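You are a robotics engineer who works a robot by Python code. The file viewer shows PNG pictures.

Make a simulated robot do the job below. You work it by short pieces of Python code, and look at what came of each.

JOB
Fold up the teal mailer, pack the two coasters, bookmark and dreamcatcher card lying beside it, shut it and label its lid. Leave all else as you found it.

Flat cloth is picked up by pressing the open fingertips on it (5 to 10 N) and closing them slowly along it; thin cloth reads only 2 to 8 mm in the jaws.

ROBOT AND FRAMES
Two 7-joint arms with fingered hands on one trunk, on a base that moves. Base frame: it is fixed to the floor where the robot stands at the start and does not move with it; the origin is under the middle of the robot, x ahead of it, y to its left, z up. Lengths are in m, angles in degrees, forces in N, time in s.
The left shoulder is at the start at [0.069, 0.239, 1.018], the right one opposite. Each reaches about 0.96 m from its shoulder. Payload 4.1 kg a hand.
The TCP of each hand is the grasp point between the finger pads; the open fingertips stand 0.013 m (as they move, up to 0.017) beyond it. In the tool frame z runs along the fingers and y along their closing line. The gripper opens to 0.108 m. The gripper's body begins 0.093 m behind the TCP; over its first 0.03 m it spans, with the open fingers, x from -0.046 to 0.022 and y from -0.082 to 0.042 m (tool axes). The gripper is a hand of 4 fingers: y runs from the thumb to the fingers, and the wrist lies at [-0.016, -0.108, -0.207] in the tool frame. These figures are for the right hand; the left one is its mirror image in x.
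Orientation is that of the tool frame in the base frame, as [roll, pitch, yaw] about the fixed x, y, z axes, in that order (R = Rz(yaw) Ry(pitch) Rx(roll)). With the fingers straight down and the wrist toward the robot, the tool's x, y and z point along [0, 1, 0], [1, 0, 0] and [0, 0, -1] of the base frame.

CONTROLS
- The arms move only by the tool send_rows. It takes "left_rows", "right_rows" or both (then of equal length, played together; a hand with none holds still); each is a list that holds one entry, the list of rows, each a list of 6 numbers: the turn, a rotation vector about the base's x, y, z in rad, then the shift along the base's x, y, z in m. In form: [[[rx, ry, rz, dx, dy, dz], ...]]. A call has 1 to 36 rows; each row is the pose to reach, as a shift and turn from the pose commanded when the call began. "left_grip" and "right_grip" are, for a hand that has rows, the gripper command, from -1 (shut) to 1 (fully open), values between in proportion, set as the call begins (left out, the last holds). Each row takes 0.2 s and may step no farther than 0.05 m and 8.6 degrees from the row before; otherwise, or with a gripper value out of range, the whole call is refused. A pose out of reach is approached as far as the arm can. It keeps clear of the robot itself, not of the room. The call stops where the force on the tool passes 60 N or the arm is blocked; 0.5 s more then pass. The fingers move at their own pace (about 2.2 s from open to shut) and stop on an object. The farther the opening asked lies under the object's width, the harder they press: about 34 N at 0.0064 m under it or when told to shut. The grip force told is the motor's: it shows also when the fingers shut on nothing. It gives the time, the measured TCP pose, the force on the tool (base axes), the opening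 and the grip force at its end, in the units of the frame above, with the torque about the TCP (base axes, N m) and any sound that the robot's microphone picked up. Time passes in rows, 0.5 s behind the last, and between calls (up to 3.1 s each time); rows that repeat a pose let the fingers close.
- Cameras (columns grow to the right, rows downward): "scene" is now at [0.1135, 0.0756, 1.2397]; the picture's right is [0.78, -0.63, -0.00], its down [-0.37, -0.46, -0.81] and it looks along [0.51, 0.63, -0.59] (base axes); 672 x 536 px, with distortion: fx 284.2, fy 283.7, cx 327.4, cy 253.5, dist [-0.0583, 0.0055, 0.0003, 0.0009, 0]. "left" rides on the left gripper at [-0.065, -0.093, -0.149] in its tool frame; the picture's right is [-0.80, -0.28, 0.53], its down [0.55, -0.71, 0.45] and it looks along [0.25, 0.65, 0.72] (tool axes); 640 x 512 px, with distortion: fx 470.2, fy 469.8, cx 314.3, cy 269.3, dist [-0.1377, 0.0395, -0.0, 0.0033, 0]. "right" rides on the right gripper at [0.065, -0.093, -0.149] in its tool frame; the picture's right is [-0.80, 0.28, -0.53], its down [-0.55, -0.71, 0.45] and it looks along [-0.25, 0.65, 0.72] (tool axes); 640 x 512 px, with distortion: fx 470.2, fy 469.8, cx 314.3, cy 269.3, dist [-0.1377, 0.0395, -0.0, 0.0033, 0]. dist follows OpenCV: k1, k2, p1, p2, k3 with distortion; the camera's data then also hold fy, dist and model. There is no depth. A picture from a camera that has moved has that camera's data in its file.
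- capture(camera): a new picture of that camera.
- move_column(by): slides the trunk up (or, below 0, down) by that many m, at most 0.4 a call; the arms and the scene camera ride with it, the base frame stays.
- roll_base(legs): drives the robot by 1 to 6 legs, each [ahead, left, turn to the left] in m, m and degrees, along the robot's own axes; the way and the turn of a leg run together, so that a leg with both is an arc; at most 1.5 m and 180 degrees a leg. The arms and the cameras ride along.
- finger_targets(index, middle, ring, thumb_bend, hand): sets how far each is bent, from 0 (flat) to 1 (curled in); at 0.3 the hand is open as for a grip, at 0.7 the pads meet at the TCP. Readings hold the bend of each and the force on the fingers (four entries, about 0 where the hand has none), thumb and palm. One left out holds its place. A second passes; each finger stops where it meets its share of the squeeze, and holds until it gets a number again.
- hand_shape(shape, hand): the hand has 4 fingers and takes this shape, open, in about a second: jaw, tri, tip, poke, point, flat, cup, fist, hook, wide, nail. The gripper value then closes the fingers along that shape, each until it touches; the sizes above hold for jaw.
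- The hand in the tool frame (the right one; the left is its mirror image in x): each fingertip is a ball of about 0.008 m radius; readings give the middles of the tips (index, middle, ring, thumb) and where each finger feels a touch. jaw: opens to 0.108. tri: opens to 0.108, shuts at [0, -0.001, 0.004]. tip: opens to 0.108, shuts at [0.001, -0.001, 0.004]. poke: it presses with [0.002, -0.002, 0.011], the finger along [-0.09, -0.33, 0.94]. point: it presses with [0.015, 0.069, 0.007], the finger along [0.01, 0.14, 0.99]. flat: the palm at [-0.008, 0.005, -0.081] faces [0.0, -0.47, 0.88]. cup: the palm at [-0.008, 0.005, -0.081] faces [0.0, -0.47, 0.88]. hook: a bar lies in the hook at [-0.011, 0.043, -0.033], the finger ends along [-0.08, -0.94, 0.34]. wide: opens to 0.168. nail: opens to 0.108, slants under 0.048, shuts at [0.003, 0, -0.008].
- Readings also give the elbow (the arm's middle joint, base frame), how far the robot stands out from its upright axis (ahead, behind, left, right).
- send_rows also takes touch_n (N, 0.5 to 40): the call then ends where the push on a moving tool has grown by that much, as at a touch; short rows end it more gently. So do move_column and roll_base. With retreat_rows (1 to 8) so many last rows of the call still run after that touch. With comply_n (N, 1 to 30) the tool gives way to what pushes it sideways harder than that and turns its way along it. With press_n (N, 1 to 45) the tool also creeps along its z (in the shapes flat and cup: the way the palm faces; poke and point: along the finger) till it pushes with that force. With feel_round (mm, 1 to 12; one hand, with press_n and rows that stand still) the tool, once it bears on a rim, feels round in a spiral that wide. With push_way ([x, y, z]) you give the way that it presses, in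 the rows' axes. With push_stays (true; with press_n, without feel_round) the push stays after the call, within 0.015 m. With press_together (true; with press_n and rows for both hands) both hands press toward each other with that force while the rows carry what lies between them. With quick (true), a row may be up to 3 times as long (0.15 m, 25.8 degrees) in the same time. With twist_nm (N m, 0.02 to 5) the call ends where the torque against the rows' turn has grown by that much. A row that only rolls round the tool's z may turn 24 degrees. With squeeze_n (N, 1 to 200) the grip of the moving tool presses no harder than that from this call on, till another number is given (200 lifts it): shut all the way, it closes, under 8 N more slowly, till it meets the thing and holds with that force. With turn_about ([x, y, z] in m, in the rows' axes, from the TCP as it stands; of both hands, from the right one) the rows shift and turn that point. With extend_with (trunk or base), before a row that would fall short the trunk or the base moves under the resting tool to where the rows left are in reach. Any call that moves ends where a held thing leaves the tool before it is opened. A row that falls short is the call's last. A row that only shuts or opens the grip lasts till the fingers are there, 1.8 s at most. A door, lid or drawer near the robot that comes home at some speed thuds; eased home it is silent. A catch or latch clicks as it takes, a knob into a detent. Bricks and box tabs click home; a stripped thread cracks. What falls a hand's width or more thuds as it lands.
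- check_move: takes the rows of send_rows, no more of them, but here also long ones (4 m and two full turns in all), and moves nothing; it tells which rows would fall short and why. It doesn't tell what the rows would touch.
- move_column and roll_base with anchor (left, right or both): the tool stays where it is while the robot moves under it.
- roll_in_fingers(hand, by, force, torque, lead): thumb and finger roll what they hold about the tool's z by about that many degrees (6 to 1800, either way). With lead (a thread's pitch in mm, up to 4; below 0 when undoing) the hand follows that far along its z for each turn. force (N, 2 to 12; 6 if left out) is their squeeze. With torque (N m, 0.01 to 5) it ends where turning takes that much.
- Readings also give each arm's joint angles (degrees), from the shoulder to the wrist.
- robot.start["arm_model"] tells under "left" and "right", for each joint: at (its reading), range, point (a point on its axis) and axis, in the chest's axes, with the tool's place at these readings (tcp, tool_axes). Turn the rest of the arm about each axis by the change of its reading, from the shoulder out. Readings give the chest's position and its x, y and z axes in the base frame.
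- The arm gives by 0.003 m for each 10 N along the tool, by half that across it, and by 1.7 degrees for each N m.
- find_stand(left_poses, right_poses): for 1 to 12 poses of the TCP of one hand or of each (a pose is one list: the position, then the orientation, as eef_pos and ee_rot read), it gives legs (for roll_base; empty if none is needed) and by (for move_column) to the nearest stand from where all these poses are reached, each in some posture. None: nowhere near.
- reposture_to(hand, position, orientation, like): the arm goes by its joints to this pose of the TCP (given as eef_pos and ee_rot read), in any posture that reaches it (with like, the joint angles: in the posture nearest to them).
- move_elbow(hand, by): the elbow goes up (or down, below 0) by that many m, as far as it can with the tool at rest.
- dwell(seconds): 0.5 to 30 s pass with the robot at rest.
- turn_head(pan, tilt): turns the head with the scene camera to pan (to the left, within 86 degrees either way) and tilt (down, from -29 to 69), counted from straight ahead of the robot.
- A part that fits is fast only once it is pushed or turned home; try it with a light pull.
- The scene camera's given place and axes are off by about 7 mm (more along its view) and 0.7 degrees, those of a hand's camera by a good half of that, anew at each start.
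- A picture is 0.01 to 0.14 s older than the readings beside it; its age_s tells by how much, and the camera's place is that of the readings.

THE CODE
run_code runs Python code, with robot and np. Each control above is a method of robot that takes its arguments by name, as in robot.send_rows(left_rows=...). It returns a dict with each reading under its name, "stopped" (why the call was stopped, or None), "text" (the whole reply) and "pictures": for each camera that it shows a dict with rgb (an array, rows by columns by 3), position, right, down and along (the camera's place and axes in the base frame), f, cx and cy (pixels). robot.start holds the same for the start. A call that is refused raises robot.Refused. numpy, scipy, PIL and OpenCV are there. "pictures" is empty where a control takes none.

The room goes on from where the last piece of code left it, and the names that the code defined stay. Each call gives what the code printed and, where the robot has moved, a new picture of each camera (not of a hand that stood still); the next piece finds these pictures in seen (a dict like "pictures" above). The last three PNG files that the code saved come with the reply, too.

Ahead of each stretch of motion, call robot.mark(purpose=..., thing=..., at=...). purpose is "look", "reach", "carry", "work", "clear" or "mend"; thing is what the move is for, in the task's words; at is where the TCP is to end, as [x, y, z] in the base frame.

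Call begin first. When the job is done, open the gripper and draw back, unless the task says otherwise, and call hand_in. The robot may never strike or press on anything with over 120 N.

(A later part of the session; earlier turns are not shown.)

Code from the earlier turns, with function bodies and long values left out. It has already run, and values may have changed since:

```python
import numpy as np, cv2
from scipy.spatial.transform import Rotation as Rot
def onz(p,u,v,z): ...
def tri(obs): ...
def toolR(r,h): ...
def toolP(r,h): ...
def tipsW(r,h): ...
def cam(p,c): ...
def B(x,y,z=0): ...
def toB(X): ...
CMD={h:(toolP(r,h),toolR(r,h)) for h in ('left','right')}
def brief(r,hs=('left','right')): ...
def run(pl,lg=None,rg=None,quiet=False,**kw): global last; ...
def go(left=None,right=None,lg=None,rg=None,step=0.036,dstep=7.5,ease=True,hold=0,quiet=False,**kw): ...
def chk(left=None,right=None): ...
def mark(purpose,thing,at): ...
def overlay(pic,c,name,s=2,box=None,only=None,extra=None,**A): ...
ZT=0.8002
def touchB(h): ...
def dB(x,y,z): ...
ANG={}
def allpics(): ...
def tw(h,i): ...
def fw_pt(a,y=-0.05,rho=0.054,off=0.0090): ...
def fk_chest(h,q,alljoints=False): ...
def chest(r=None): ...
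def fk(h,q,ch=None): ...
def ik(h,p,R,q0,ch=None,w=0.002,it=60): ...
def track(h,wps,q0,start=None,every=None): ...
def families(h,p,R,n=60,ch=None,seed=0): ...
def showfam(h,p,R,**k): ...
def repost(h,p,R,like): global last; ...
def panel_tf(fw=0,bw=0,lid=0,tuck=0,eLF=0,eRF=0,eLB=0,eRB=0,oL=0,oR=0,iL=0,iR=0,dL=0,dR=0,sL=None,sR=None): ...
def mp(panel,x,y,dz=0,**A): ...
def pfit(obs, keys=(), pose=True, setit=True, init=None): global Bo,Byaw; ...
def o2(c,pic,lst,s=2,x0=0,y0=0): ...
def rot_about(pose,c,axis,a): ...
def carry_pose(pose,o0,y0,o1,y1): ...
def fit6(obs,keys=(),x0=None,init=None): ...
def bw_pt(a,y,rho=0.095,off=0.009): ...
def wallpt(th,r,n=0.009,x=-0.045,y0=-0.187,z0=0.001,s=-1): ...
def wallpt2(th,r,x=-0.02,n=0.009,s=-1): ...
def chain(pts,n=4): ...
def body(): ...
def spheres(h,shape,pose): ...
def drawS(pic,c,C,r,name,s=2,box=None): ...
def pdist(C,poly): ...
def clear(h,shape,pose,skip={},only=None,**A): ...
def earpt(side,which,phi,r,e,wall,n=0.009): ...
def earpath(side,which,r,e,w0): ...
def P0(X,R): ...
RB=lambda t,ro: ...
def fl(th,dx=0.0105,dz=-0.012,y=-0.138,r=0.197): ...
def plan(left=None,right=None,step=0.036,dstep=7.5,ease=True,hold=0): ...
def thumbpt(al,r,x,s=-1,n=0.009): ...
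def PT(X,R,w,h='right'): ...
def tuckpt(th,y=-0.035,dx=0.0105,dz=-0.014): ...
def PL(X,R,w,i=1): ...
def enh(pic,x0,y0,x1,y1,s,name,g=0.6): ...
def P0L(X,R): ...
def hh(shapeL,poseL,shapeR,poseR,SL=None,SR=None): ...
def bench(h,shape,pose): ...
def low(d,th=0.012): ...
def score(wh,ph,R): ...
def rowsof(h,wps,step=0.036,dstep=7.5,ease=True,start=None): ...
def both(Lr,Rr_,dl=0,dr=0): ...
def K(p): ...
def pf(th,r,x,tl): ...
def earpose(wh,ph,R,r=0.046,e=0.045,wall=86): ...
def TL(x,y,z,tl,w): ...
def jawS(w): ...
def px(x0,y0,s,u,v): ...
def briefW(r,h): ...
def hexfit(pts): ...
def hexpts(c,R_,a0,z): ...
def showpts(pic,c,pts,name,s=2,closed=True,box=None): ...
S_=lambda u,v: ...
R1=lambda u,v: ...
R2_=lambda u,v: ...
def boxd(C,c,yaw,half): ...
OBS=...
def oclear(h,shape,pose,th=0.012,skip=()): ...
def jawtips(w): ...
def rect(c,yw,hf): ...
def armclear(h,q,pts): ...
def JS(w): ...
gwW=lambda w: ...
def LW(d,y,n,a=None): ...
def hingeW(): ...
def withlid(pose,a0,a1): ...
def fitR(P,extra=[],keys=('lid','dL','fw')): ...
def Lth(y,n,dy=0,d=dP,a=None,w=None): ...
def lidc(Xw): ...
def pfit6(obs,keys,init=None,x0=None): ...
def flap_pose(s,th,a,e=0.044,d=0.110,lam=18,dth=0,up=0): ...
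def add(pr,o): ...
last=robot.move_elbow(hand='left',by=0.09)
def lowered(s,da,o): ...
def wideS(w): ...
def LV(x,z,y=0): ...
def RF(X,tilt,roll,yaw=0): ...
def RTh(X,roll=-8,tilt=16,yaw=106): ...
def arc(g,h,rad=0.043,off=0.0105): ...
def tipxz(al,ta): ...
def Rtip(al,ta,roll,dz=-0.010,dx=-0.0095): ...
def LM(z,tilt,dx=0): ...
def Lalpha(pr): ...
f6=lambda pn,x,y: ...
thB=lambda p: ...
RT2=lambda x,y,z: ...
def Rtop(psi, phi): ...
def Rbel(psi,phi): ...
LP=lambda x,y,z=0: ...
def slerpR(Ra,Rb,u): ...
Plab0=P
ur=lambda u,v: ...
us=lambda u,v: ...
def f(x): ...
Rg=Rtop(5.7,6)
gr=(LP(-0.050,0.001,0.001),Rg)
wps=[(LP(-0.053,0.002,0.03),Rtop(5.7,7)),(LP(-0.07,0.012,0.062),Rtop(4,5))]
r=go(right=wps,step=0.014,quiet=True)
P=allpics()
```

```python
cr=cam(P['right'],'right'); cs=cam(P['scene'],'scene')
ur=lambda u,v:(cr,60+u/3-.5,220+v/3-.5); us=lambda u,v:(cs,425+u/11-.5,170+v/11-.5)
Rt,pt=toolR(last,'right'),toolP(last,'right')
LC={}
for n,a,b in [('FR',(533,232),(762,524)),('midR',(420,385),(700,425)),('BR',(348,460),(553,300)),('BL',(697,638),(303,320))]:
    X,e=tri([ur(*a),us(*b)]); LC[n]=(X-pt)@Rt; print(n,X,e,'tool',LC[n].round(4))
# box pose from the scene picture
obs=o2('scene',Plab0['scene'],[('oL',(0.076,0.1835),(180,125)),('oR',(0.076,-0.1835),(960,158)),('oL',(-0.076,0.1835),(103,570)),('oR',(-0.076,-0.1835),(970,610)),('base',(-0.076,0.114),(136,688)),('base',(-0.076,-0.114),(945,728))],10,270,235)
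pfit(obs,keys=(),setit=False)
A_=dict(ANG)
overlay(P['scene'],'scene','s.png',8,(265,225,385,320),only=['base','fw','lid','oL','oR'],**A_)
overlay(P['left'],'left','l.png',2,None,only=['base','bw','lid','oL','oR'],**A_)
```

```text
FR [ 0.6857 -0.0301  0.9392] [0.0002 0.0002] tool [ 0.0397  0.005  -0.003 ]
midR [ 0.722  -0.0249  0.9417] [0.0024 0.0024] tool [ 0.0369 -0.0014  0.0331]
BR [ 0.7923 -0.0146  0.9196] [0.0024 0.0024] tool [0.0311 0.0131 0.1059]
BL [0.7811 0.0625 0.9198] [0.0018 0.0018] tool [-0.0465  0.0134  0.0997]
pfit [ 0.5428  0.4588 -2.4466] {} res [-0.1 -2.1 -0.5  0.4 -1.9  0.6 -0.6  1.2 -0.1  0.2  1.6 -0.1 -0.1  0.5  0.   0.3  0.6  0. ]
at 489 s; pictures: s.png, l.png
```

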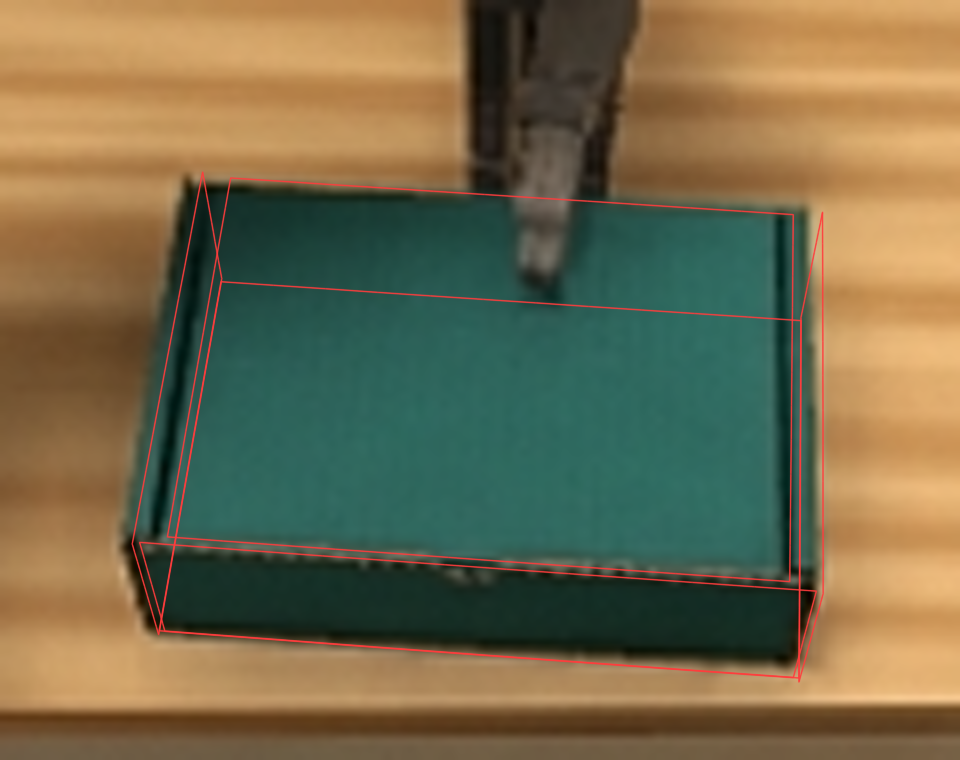

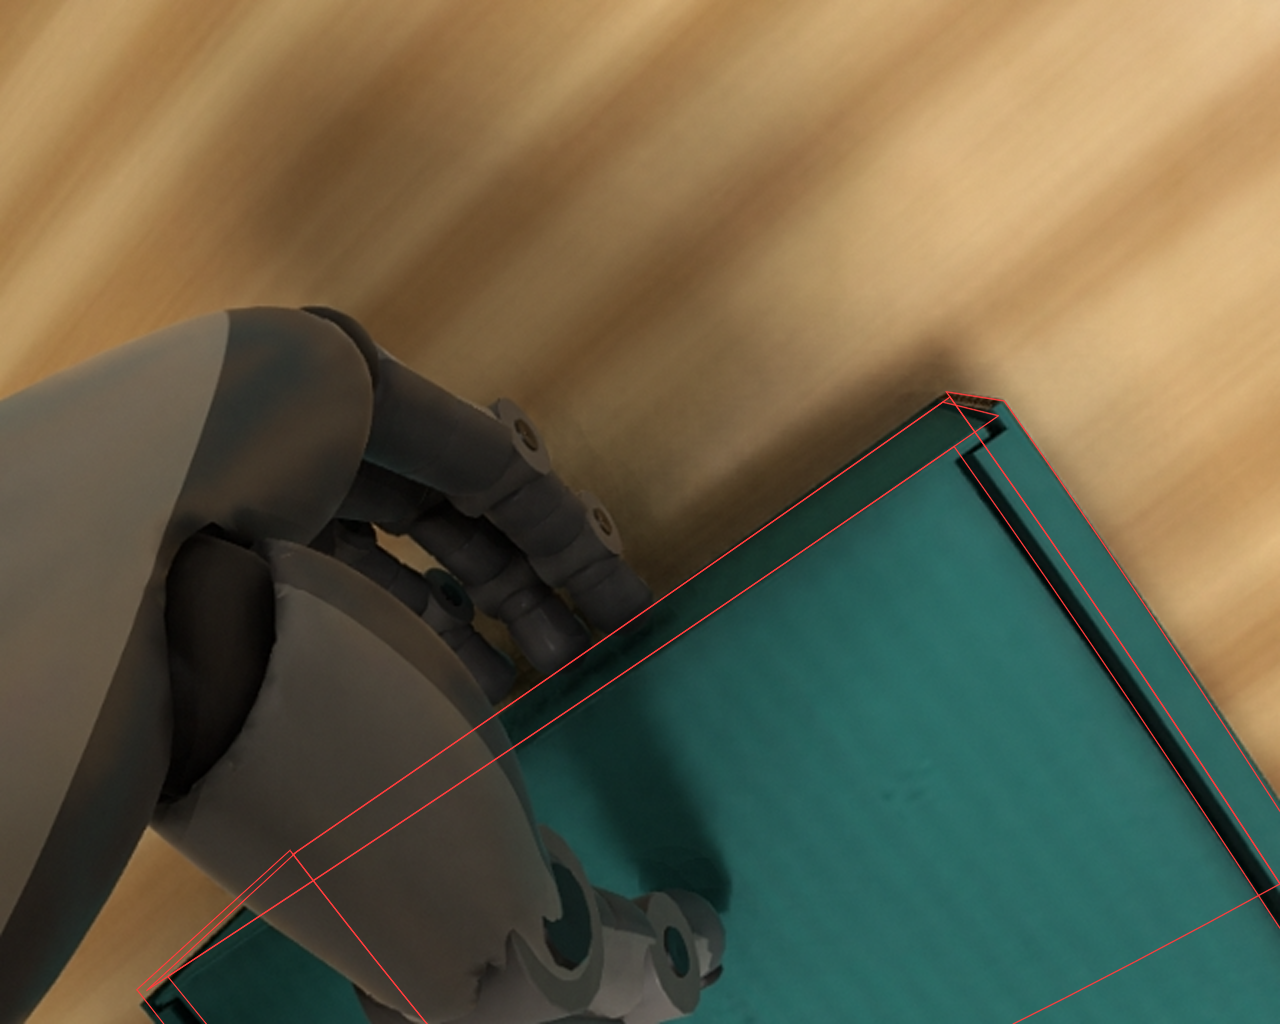

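```python
Bo=np.array([0.5412,0.4572]);Byaw=-2.8
Qy=Rot.from_rotvec([0,np.radians(4.6),0]).as_matrix()
RL=lambda phi,dy=0:Rtop(Byaw+dy,phi)@Qy
farT=np.array([-0.0077,0.015,0.1025])
def LabP(x,y,z,phi,dy=0):   # pose with the label's far edge centre at B(x,y,z)
    R=RL(phi,dy); return (B(x,y,z)-R@farT,R)
hov=LabP(0.059,-0.018,0.086,19)
print(toB(hov[0]))
wpsR=[(np.array([0.60,0.10,0.962]),Rtop(1,9)),(np.array([0.52,0.28,0.962]),Rtop(-4,14)),hov]
Rr=rowsof('right',wpsR,step=0.034)
Lup=add(CMD['left'],dB(0.002,0,0.036))
Lr=rowsof('left',[Lup],step=0.012)
track('right',wpsR,last['right_joint angles'],start=CMD['right'])
CL,rL=spheres('left',JS(0.056),Lup)
for p in Rr:
    fe=p[0]+p[1]@farT; pts=np.array([p[0]+p[1]@(farT*u+[s*0.039,0,0]) for u in (0.5,0.75,1) for s in (-1,-.5,0,.5,1)])
    print(toB(p[0]).round(3),'far',toB(fe).round(3),low(clear('right',JS(0.0),p,only=['lid','oR','fw']),0.03),hh(JS(0.056),Lup,JS(0.0),p),'label-left',(np.linalg.norm(pts[:,None]-CL[None],axis=2)-rL).min().round(3),oclear('right',JS(0.0),p,th=0.03,skip=('label',)))
chk(right=wpsR)
```

```text
[-0.0333 -0.0175  0.1336]
[ 0.076 -0.354  0.162] [  53.   74. -105.  119.   -9.  -50.  -67.] err 0.0000 elbow [ 0.28 -0.13  1.3 ] wrist [0.41 0.11 1.1 ]
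[-0.013 -0.178  0.162] [  54.   48. -105.  133.    4.  -89.  -63.] err 0.0000 elbow [ 0.37 -0.02  1.2 ] wrist [0.35 0.31 1.12]
[-0.033 -0.017  0.134] [  56.   21.  -98.  118.   20. -101.  -60.] err 0.0000 elbow [0.41 0.15 1.14] wrist [0.35 0.48 1.1 ]
[ 0.154 -0.429  0.148] far [ 0.253 -0.41   0.123] {} (0.297, 70, 65) label-left 0.309 {}
[ 0.128 -0.408  0.154] far [ 0.227 -0.391  0.127] {} (0.282, 70, 65) label-left 0.283 {}
[ 0.104 -0.386  0.159] far [ 0.203 -0.37   0.13 ] {} (0.26, 70, 24) label-left 0.258 {}
[ 0.083 -0.363  0.162] far [ 0.181 -0.348  0.131] {} (0.238, 70, 24) label-left 0.234 {}
[ 0.065 -0.338  0.162] far [ 0.163 -0.324  0.13 ] {} (0.218, 70, 24) label-left 0.212 {}
[ 0.046 -0.311  0.162] far [ 0.144 -0.299  0.129] {} (0.198, 70, 24) label-left 0.19 {}
[ 0.029 -0.282  0.162] far [ 0.126 -0.272  0.127] {} (0.18, 70, 24) label-left 0.17 {}
[ 0.013 -0.252  0.162] far [ 0.11  -0.243  0.126] {} (0.165, 70, 24) label-left 0.152 {}
[ 0.    -0.222  0.162] far [ 0.097 -0.214  0.124] {} (0.152, 70, 24) label-left 0.138 {}
[-0.01  -0.191  0.162] far [ 0.087 -0.185  0.123] {} (0.139, 39, 24) label-left 0.113 {}
[-0.016 -0.161  0.161] far [ 0.08  -0.156  0.121] {} (0.114, 38, 24) label-left 0.088 {}
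[-0.021 -0.13   0.158] far [ 0.074 -0.126  0.116] {} (0.091, 37, 24) label-left 0.06 {}
[-0.026 -0.098  0.153] far [ 0.069 -0.096  0.109] {} (0.07, 36, 24) label-left 0.032 {}
[-0.029 -0.066  0.146] far [ 0.064 -0.065  0.1  ] {} (0.057, 36, 24) label-left 0.007 {}
[-0.032 -0.034  0.138] far [ 0.06  -0.034  0.091] {'fw': (0.0245, 7), 'lid': (0.0266, 7)} (0.053, 36, 12) label-left 0.013 {}
[-0.033 -0.017  0.134] far [ 0.059 -0.018  0.086] {'fw': (0.0211, 7), 'lid': (0.0234, 7)} (0.053, 36, 36) label-left 0.017 {}
every row is in reach
right fingertips at the last pose, as now bent (base frame): [[0.304, 0.593, 0.927], [0.299, 0.611, 0.926], [0.293, 0.627, 0.931], [0.305, 0.602, 0.938]]
at 489 s; pictures: scene
```

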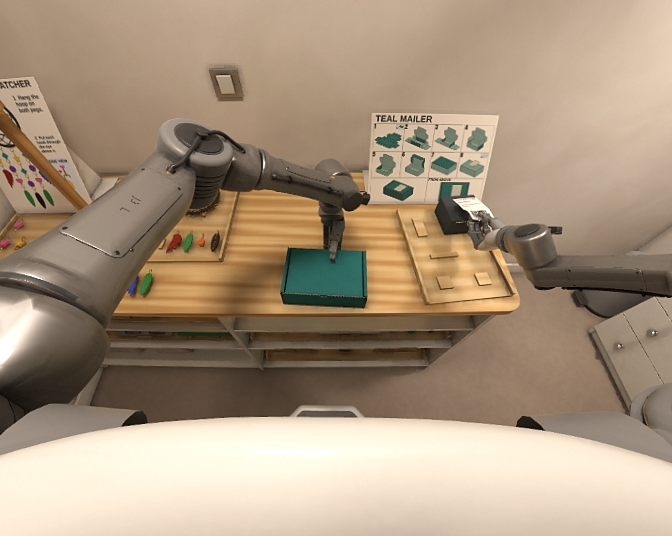

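```python
hov=LabP(0.059,-0.018,0.089,18)
wpsR=[(np.array([0.60,0.10,0.962]),Rtop(1,9)),(np.array([0.515,0.28,0.957]),Rtop(-4,14)),hov]
Rr=rowsof('right',wpsR,step=0.034)
Lup=add(CMD['left'],dB(0.007,0,0.05))
Lr=rowsof('left',[add(CMD['left'],dB(0.003,0,0.015)),Lup],step=0.012)
mark('carry','label',hov[0])
r=run(both(Lr,Rr,dl=3))
P=allpics()
tgt=[B(0.002+sx*0.058,-0.018+sy*0.039,0.072) for sx,sy in ((1,1),(1,-1),(-1,-1),(-1,1))]
showpts(P['right'],'right',[tgt],'r.png',s=2)
showpts(P['left'],'left',[tgt],'l.png',s=2)
showpts(P['scene'],'scene',[tgt],'s.png',s=8,box=(265,215,385,320))
```

```text
t 493.8 stopped: None
left B [ 0.0699 -0.0231  0.1145] F_B [0.5 0.6 0.6] w 0.0553 gf 0.1 ff [0.0, 0.0, 0.0, 0.0, 0.0, 0.1] err [-1.  -0.9  0.2] 0.5
   tipsB [[0.0917, -0.0316, 0.0872], [0.0924, -0.0151, 0.0854], [0.0958, 0.0033, 0.0891], [0.0421, -0.0192, 0.1375]] q [84.3, 18.0, -103.1, 70.9, 102.5, -62.9, 60.3]
right B [-0.0342 -0.017   0.1325] F_B [ 0.1 -0.7  0.4] w 0.0 gf 9.9 ff [5.6, 4.5, 0.0, 0.1, 10.0, 0.0] err [-0.   0.5 -2.5] 1.0
   tipsB [[-0.0306, -0.0262, 0.1277], [-0.0304, -0.0081, 0.1291], [-0.0305, 0.0101, 0.131], [-0.027, -0.0186, 0.1396]] q [55.4, 20.8, -98.4, 118.4, 19.1, -101.7, -59.3]
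  * right_touch [[0.0095, -0.0021, 0.0043], [-0.0089, -0.0036, 0.0028], None, [0.0004, -0.0034, 0.0037]]
  * left joints allow a turn about the tool's z of [70.0, -50.0]
  * right joints allow a turn about the tool's z of [230.0, -100.0]
  * stops so far 2, the hardest at 64 N
at 494 s; pictures: scene, right, left, r.png, l.png, s.png
```

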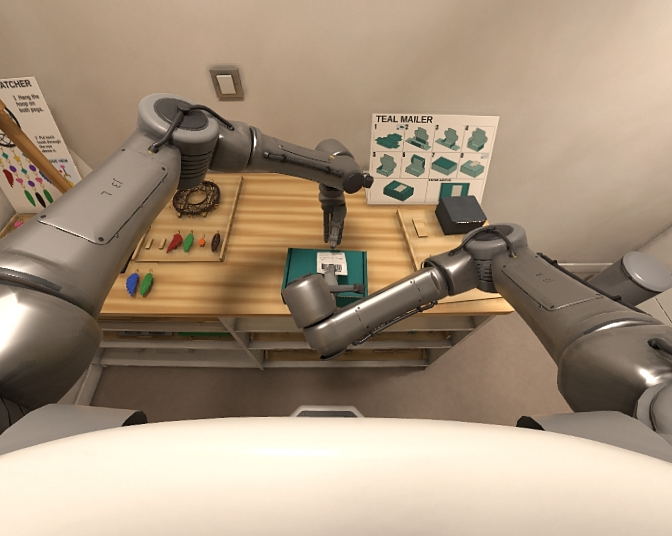

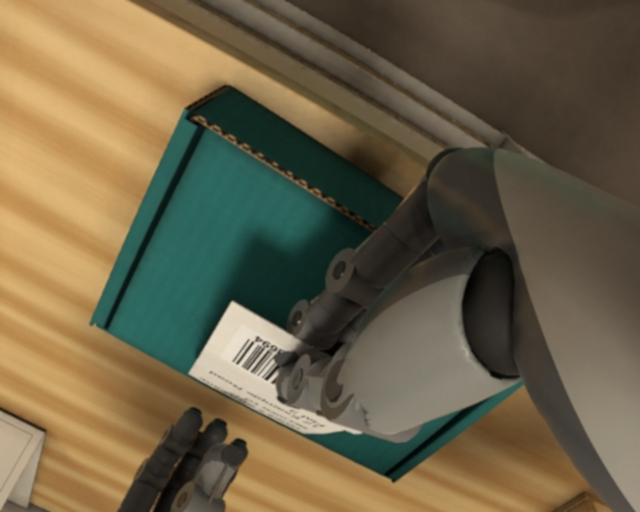

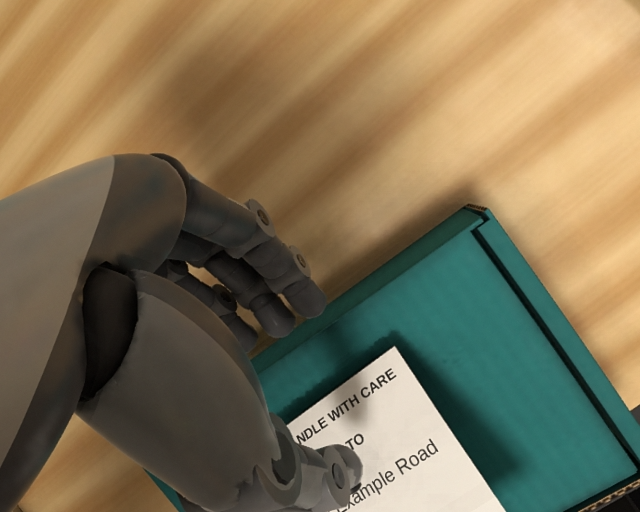

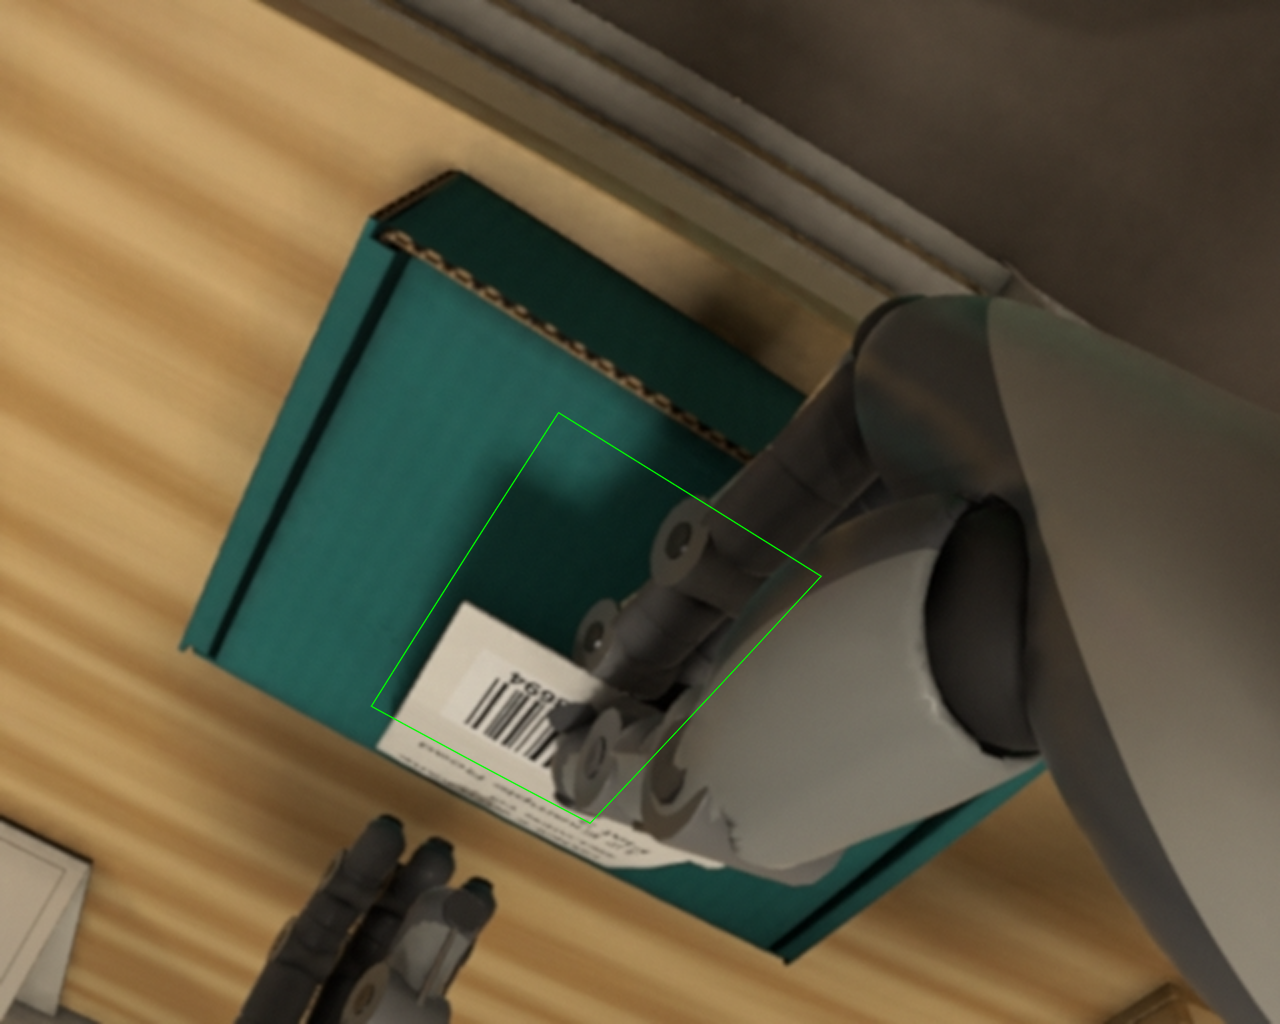

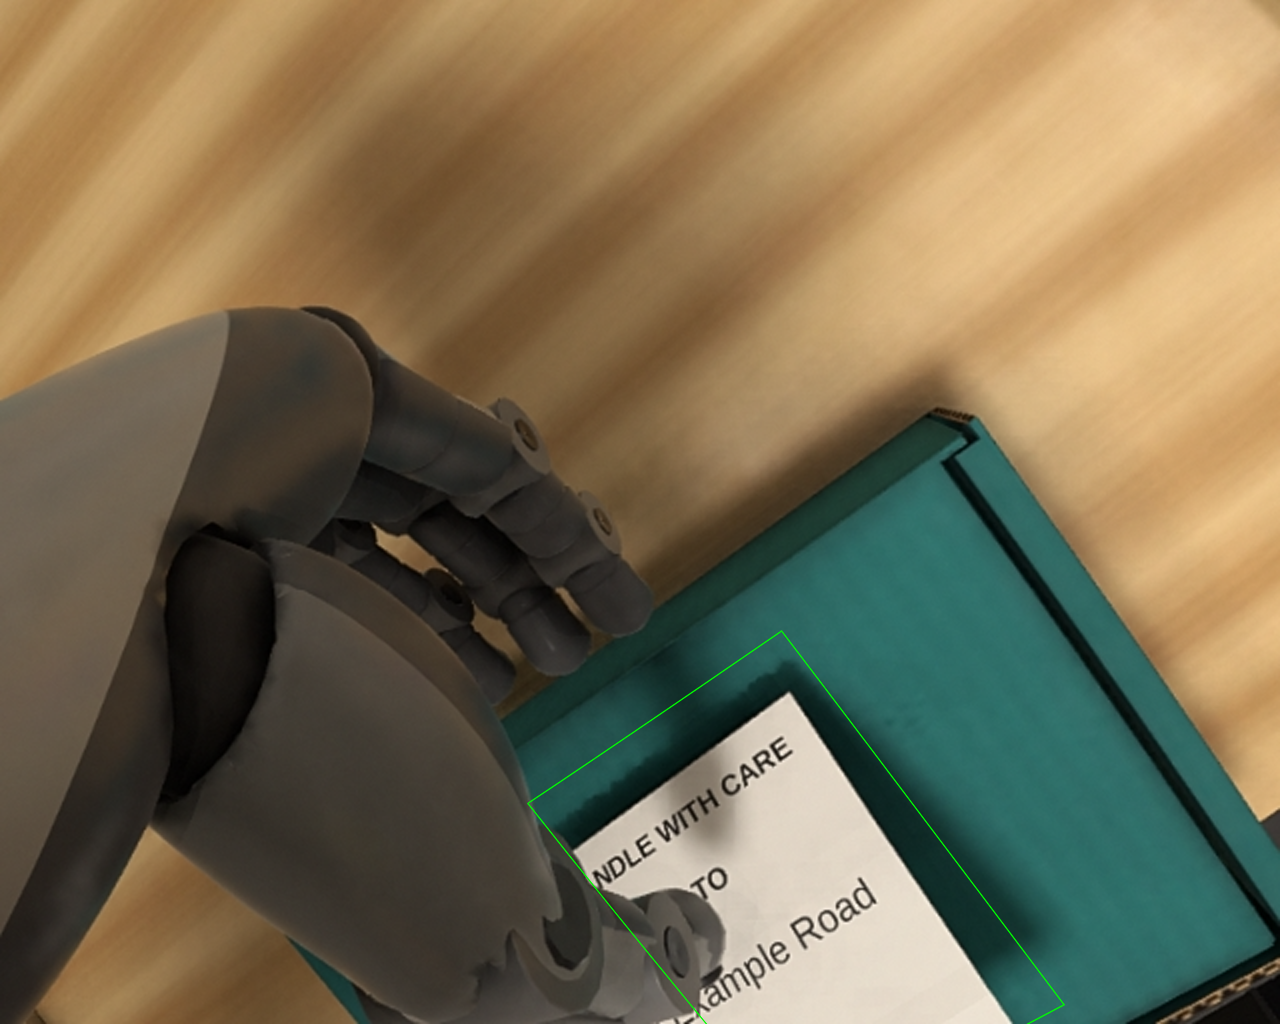

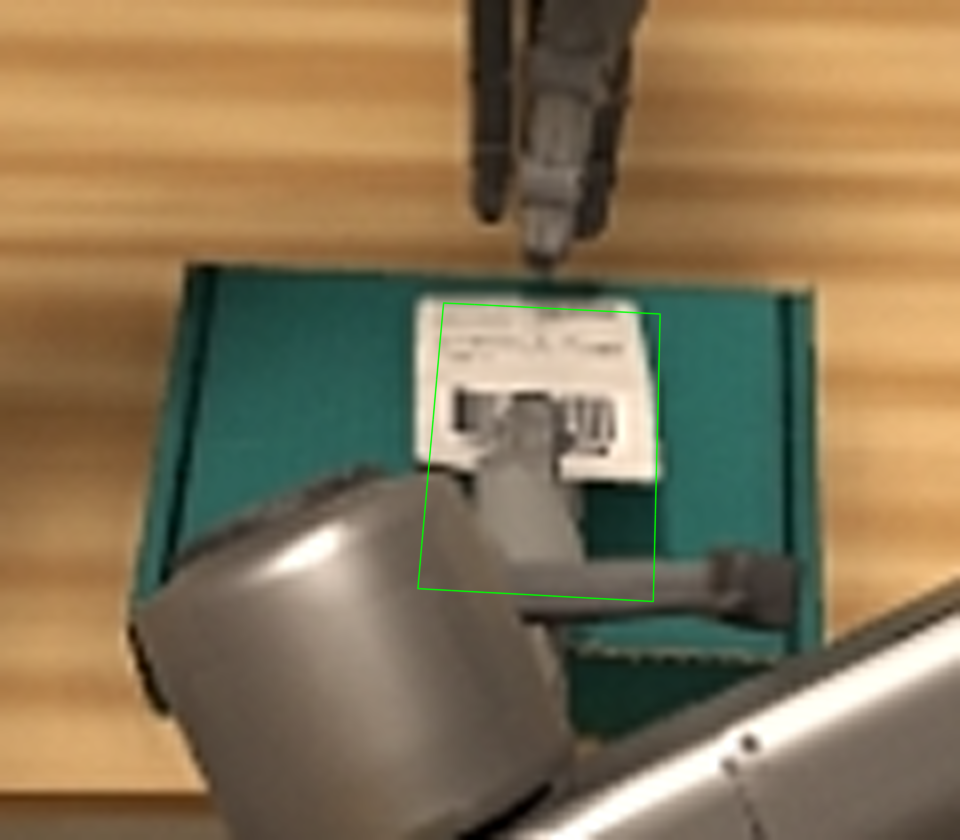

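```python
cr=cam(P['right'],'right'); cs=cam(P['scene'],'scene'); cl=cam(P['left'],'left')
ur=lambda u,v:(cr,u/2-.5,v/2-.5); ul=lambda u,v:(cl,u/2-.5,v/2-.5); us=lambda u,v:(cs,265+u/8-.5,215+v/8-.5)
for n,o in [('BR',[ur(376,746),ul(790,691),us(636,300)]),('BR lr',[ur(376,746),ul(790,691)]),('BL',[ur(610,868),us(418,296)]),('FR',[ur(464,602),us(662,478)]),
            ('boxBR',[ur(181,650),ul(974,418)]),('lidFR',[ur(408,262),ul(1274,946)]),('lidBR',[ur(222,660),ul(944,464)])]:
    X,e=tri(o); print(n,toB(X).round(4),e)
for z in (0.08,0.085,0.09):
    a=toB(onz(*ul(790,691),ZT+z)); b=toB(onz(*ul(574,850),ZT+z)); print(z,a.round(4),b.round(4),np.degrees(np.arctan2(a[0]-b[0],b[1]-a[1])).round(1))
a=toB(onz(*ul(944,464),ZT+0.072)); b=toB(onz(*ul(520,748),ZT+0.072)); print('lid back edge',a.round(4),b.round(4),np.degrees(np.arctan2(a[0]-b[0],b[1]-a[1])).round(1))
a=toB(onz(*ur(222,660),ZT+0.072)); b=toB(onz(*ur(770,950),ZT+0.072)); print('lid back edge R',a.round(4),b.round(4),np.degrees(np.arctan2(a[0]-b[0],b[1]-a[1])).round(1))
a=toB(onz(*ur(376,746),ZT+0.086)); b=toB(onz(*ur(610,868),ZT+0.086)); print('label far edge R',a.round(4),b.round(4),np.degrees(np.arctan2(a[0]-b[0],b[1]-a[1])).round(1))
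```

```text
BR [ 0.0524 -0.0509  0.0906] [0.001  0.0034 0.0032]
BR lr [ 0.0523 -0.0527  0.0915] [0.0018 0.0018]
BL [0.0497 0.0275 0.0924] [0.0018 0.0018]
FR [-0.0515 -0.0564  0.1459] [0.0013 0.0013]
boxBR [ 0.0745 -0.1163  0.0763] [0.0015 0.0015]
lidFR [-0.0686 -0.1047  0.0726] [0.0006 0.0006]
lidBR [ 0.0702 -0.1049  0.0755] [0.0024 0.0024]
0.08 [ 0.0493 -0.0519  0.08  ] [0.0457 0.0145 0.08  ] 3.1
0.085 [ 0.0506 -0.053   0.085 ] [0.047  0.0117 0.085 ] 3.1
0.09 [ 0.0519 -0.0542  0.09  ] [0.0484 0.0089 0.09  ] 3.1
lid back edge [ 0.0694 -0.1075  0.072 ] [0.0724 0.0131 0.072 ] -1.4
lid back edge R [ 0.0742 -0.1031  0.072 ] [0.0756 0.1037 0.072 ] -0.4
label far edge R [ 0.059  -0.0504  0.086 ] [0.0589 0.0301 0.086 ] 0.1
at 494 s; pictures: none, as the robot has not moved
```

```python
lay=(B(-0.028,-0.017,0.1185),RL(24,-3))
print(clear('right',JS(0.0),lay,only=['lid','fw']),clear('right',JS(0.012),lay,only=['lid','fw']))
Rr=rowsof('right',[lay],step=0.005,dstep=2)
lth=toB(tipsW(last,'left')[3]); print(lth)
Lh=add(CMD['left'],dB(0.042-lth[0],-0.017-lth[1],0.102-lth[2]))
Lr=rowsof('left',[Lh],step=0.01)
print(len(Rr),len(Lr),hh(JS(0.056),Lh,JS(0),lay))
mark('carry','label',lay[0])
r=run(both(Lr,Rr,dl=1))
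P=allpics()
showpts(P['right'],'right',[tgt],'r.png',s=3,box=(60,150,460,512))
showpts(P['left'],'left',[tgt],'l.png',s=3,box=(220,180,640,512))
showpts(P['scene'],'scene',[tgt],'s.png',s=8,box=(265,215,385,320))
```

```text
{'fw': (0.0099, 7), 'lid': (0.0122, 7)} {'fw': (0.0085, 7), 'lid': (0.0109, 6)}
[ 0.0421 -0.0192  0.1375]
5 5 (0.054, 36, 36)
t 495.5 stopped: None
left B [ 0.069  -0.0229  0.0796] F_B [ 0.1  0.1 -0.7] w 0.0553 gf 0.0 ff [0.0, 0.0, 0.0, 0.1, 0.0, 0.0] err [-1.9 -2.9  0.8] 0.5
   tipsB [[0.0908, -0.0314, 0.0523], [0.0916, -0.0149, 0.0505], [0.0949, 0.0035, 0.0542], [0.0412, -0.019, 0.1026]] q [81.6, 15.4, -104.6, 66.4, 102.1, -61.1, 58.3]
right B [-0.0281 -0.0177  0.1163] F_B [ 0.1  0.1 -0.3] w 0.0 gf 10.2 ff [5.5, 4.7, 0.0, 0.1, 9.8, 0.0] err [-0.2 -0.6 -2.2] 0.8
   tipsB [[-0.0256, -0.0271, 0.1112], [-0.0243, -0.009, 0.1125], [-0.0231, 0.0092, 0.1144], [-0.0204, -0.0197, 0.1226]] q [54.7, 20.6, -94.6, 115.8, 25.5, -99.8, -60.2]
  * right_touch [[0.0092, -0.0021, 0.0042], [-0.0085, -0.0032, 0.0029], None, [0.0015, -0.003, 0.0046]]
  * left joints allow a turn about the tool's z of [60.0, -50.0]
  * right joints allow a turn about the tool's z of [220.0, -110.0]
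  * stops so far 2, the hardest at 64 N
at 495 s; pictures: scene, right, left, r.png, l.png, s.png
```

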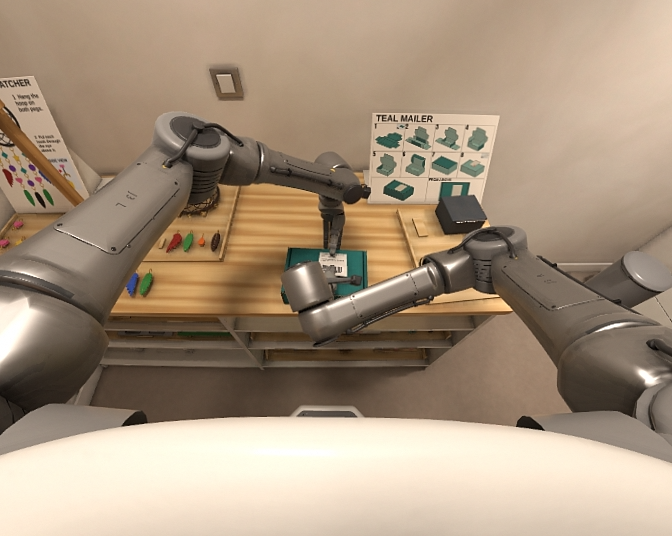

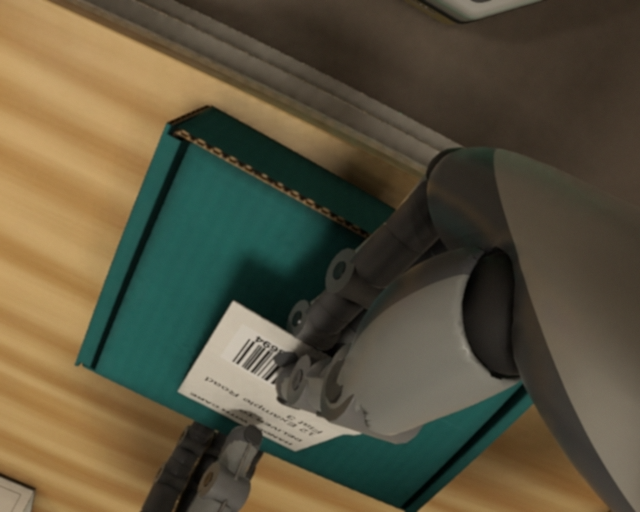

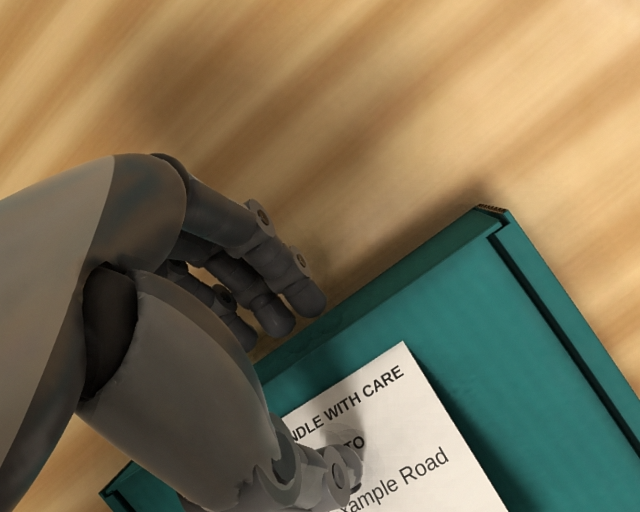

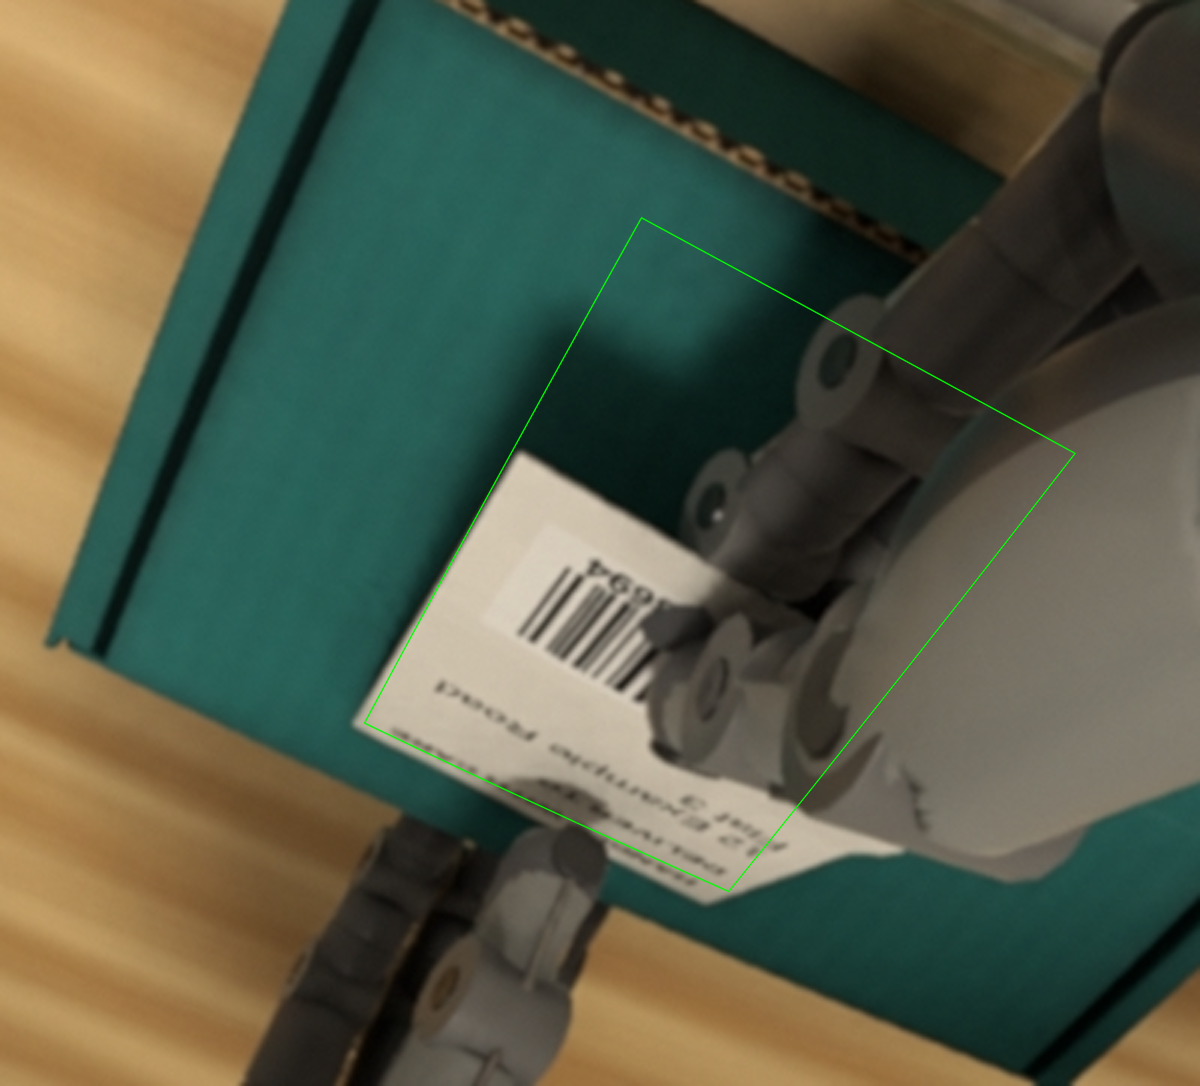

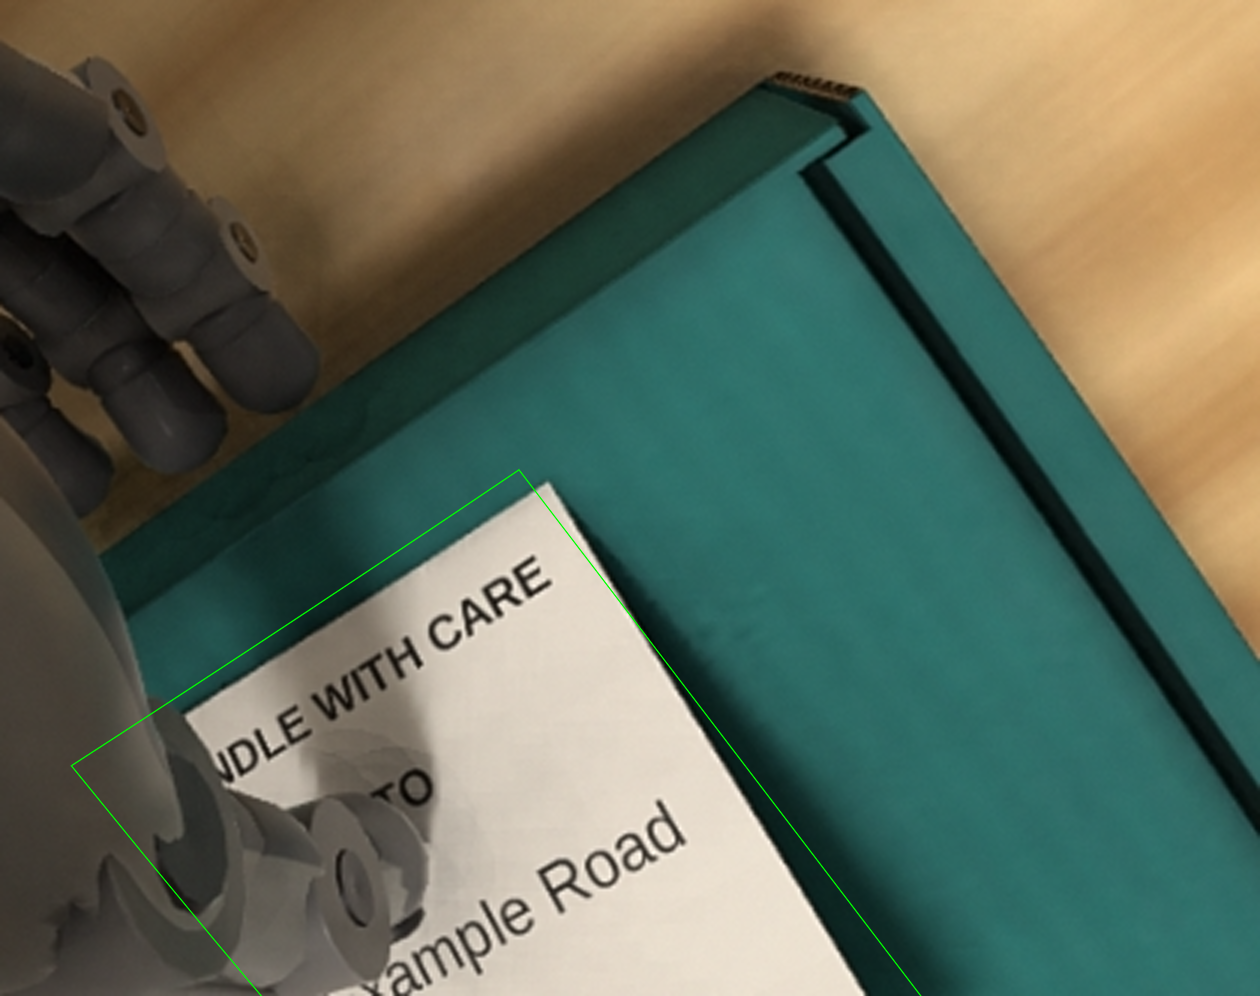

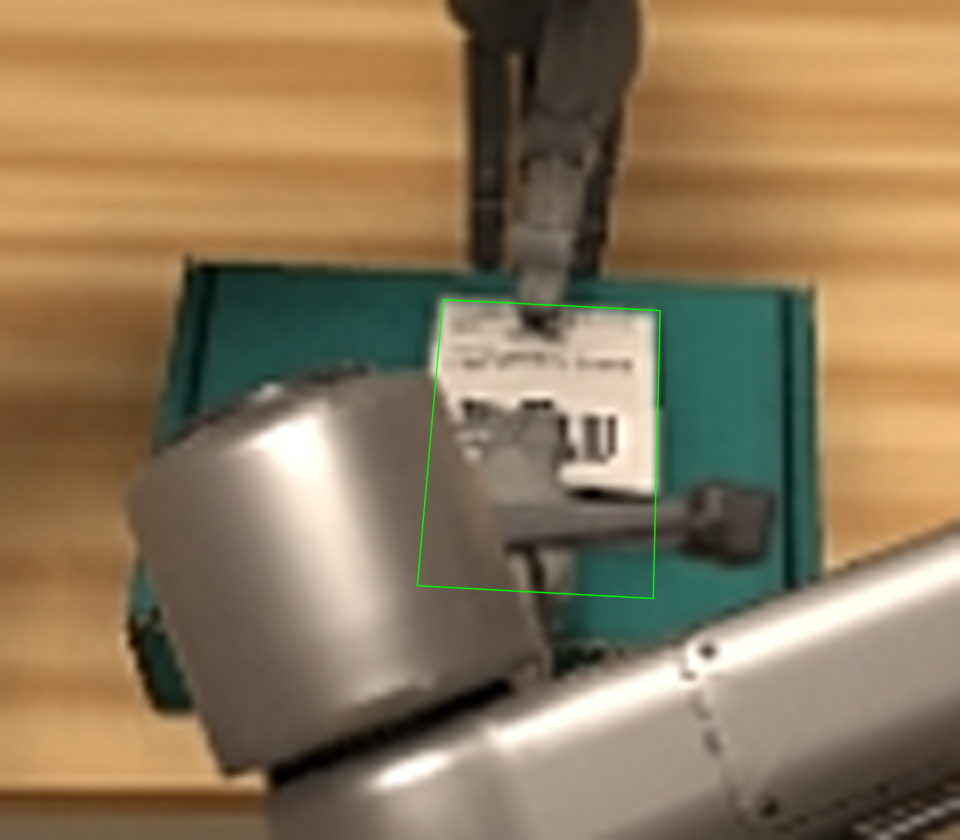

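```python
L1=add(CMD['left'],dB(0.006,0.001,-0.012)); L2=add(CMD['left'],dB(0.007,0.001,-0.029))
mark('work','label',L2[0])
r=go(left=[L1,L2],step=0.005,ease=False,touch_n=5)
brief(r,('right',)); print(touchB('left'),r.get('heard'))
P=allpics()
showpts(P['right'],'right',[tgt],'r.png',s=3,box=(60,150,460,512))
showpts(P['left'],'left',[tgt],'l.png',s=3,box=(220,180,640,512))
showpts(P['scene'],'scene',[tgt],'s.png',s=8,box=(265,215,385,320))
```

```text
t 497.7 stopped: stopped in row 7 (left hand): the force on the tool changed by as much as was asked; the commanded pose now lies on the row's line, as far along as the tool got
left B [ 0.0781 -0.0195  0.0554] F_B [-1.7  0.3  4.5] w 0.0577 gf 0.0 ff [0.2, 0.0, 0.0, 0.0, 3.9, 0.0] err [-0.   0.   0.9] 0.0
   tipsB [[0.0999, -0.028, 0.0281], [0.1006, -0.0115, 0.0262], [0.104, 0.0069, 0.03], [0.0491, -0.0142, 0.08]] q [78.5, 12.4, -103.7, 59.3, 101.6, -61.8, 54.4]
  * left_touch [None, None, None, [0.0042, -0.0339, 0.0087]]
  * right_touch [[0.0088, -0.0028, 0.0054], [-0.0096, -0.0011, 0.0049], None, [0.0009, -0.0031, 0.0033]]
  * left joints allow a turn about the tool's z of [50.0, -40.0]
  * stops so far 2, the hardest at 64 N
  * stopped in row 7 (left hand) the force on the tool changed by as much as was asked; the commanded pose now lies on the row's line, as far along as the tool got
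t 497.7 stopped: stopped in row 7 (left hand): the force on the tool changed by as much as was asked; the commanded pose now lies on the row's line, as far along as the tool got
right B [-0.0277 -0.0177  0.1159] F_B [ 1.2  0.4 -2. ] w 0.0 gf 9.6 ff [3.7, 5.6, 0.1, 0.0, 9.0, 0.1] err [ 0.2 -0.7 -2.6] 0.8
   tipsB [[-0.0259, -0.0263, 0.1119], [-0.0239, -0.0079, 0.1112], [-0.0228, 0.0091, 0.114], [-0.02, -0.0198, 0.1222]] q [54.7, 20.6, -94.6, 115.7, 25.5, -99.7, -60.3]
  * left_touch [None, None, None, [0.0042, -0.0339, 0.0087]]
  * right_touch [[0.0088, -0.0028, 0.0054], [-0.0096, -0.0011, 0.0049], None, [0.0009, -0.0031, 0.0033]]
  * left joints allow a turn about the tool's z of [50.0, -40.0]
  * stops so far 2, the hardest at 64 N
  * stopped in row 7 (left hand) the force on the tool changed by as much as was asked; the commanded pose now lies on the row's line, as far along as the tool got
[None, None, None, [0.048, -0.0142, 0.0729]] None
at 498 s; pictures: scene, left, r.png, l.png, s.png
```

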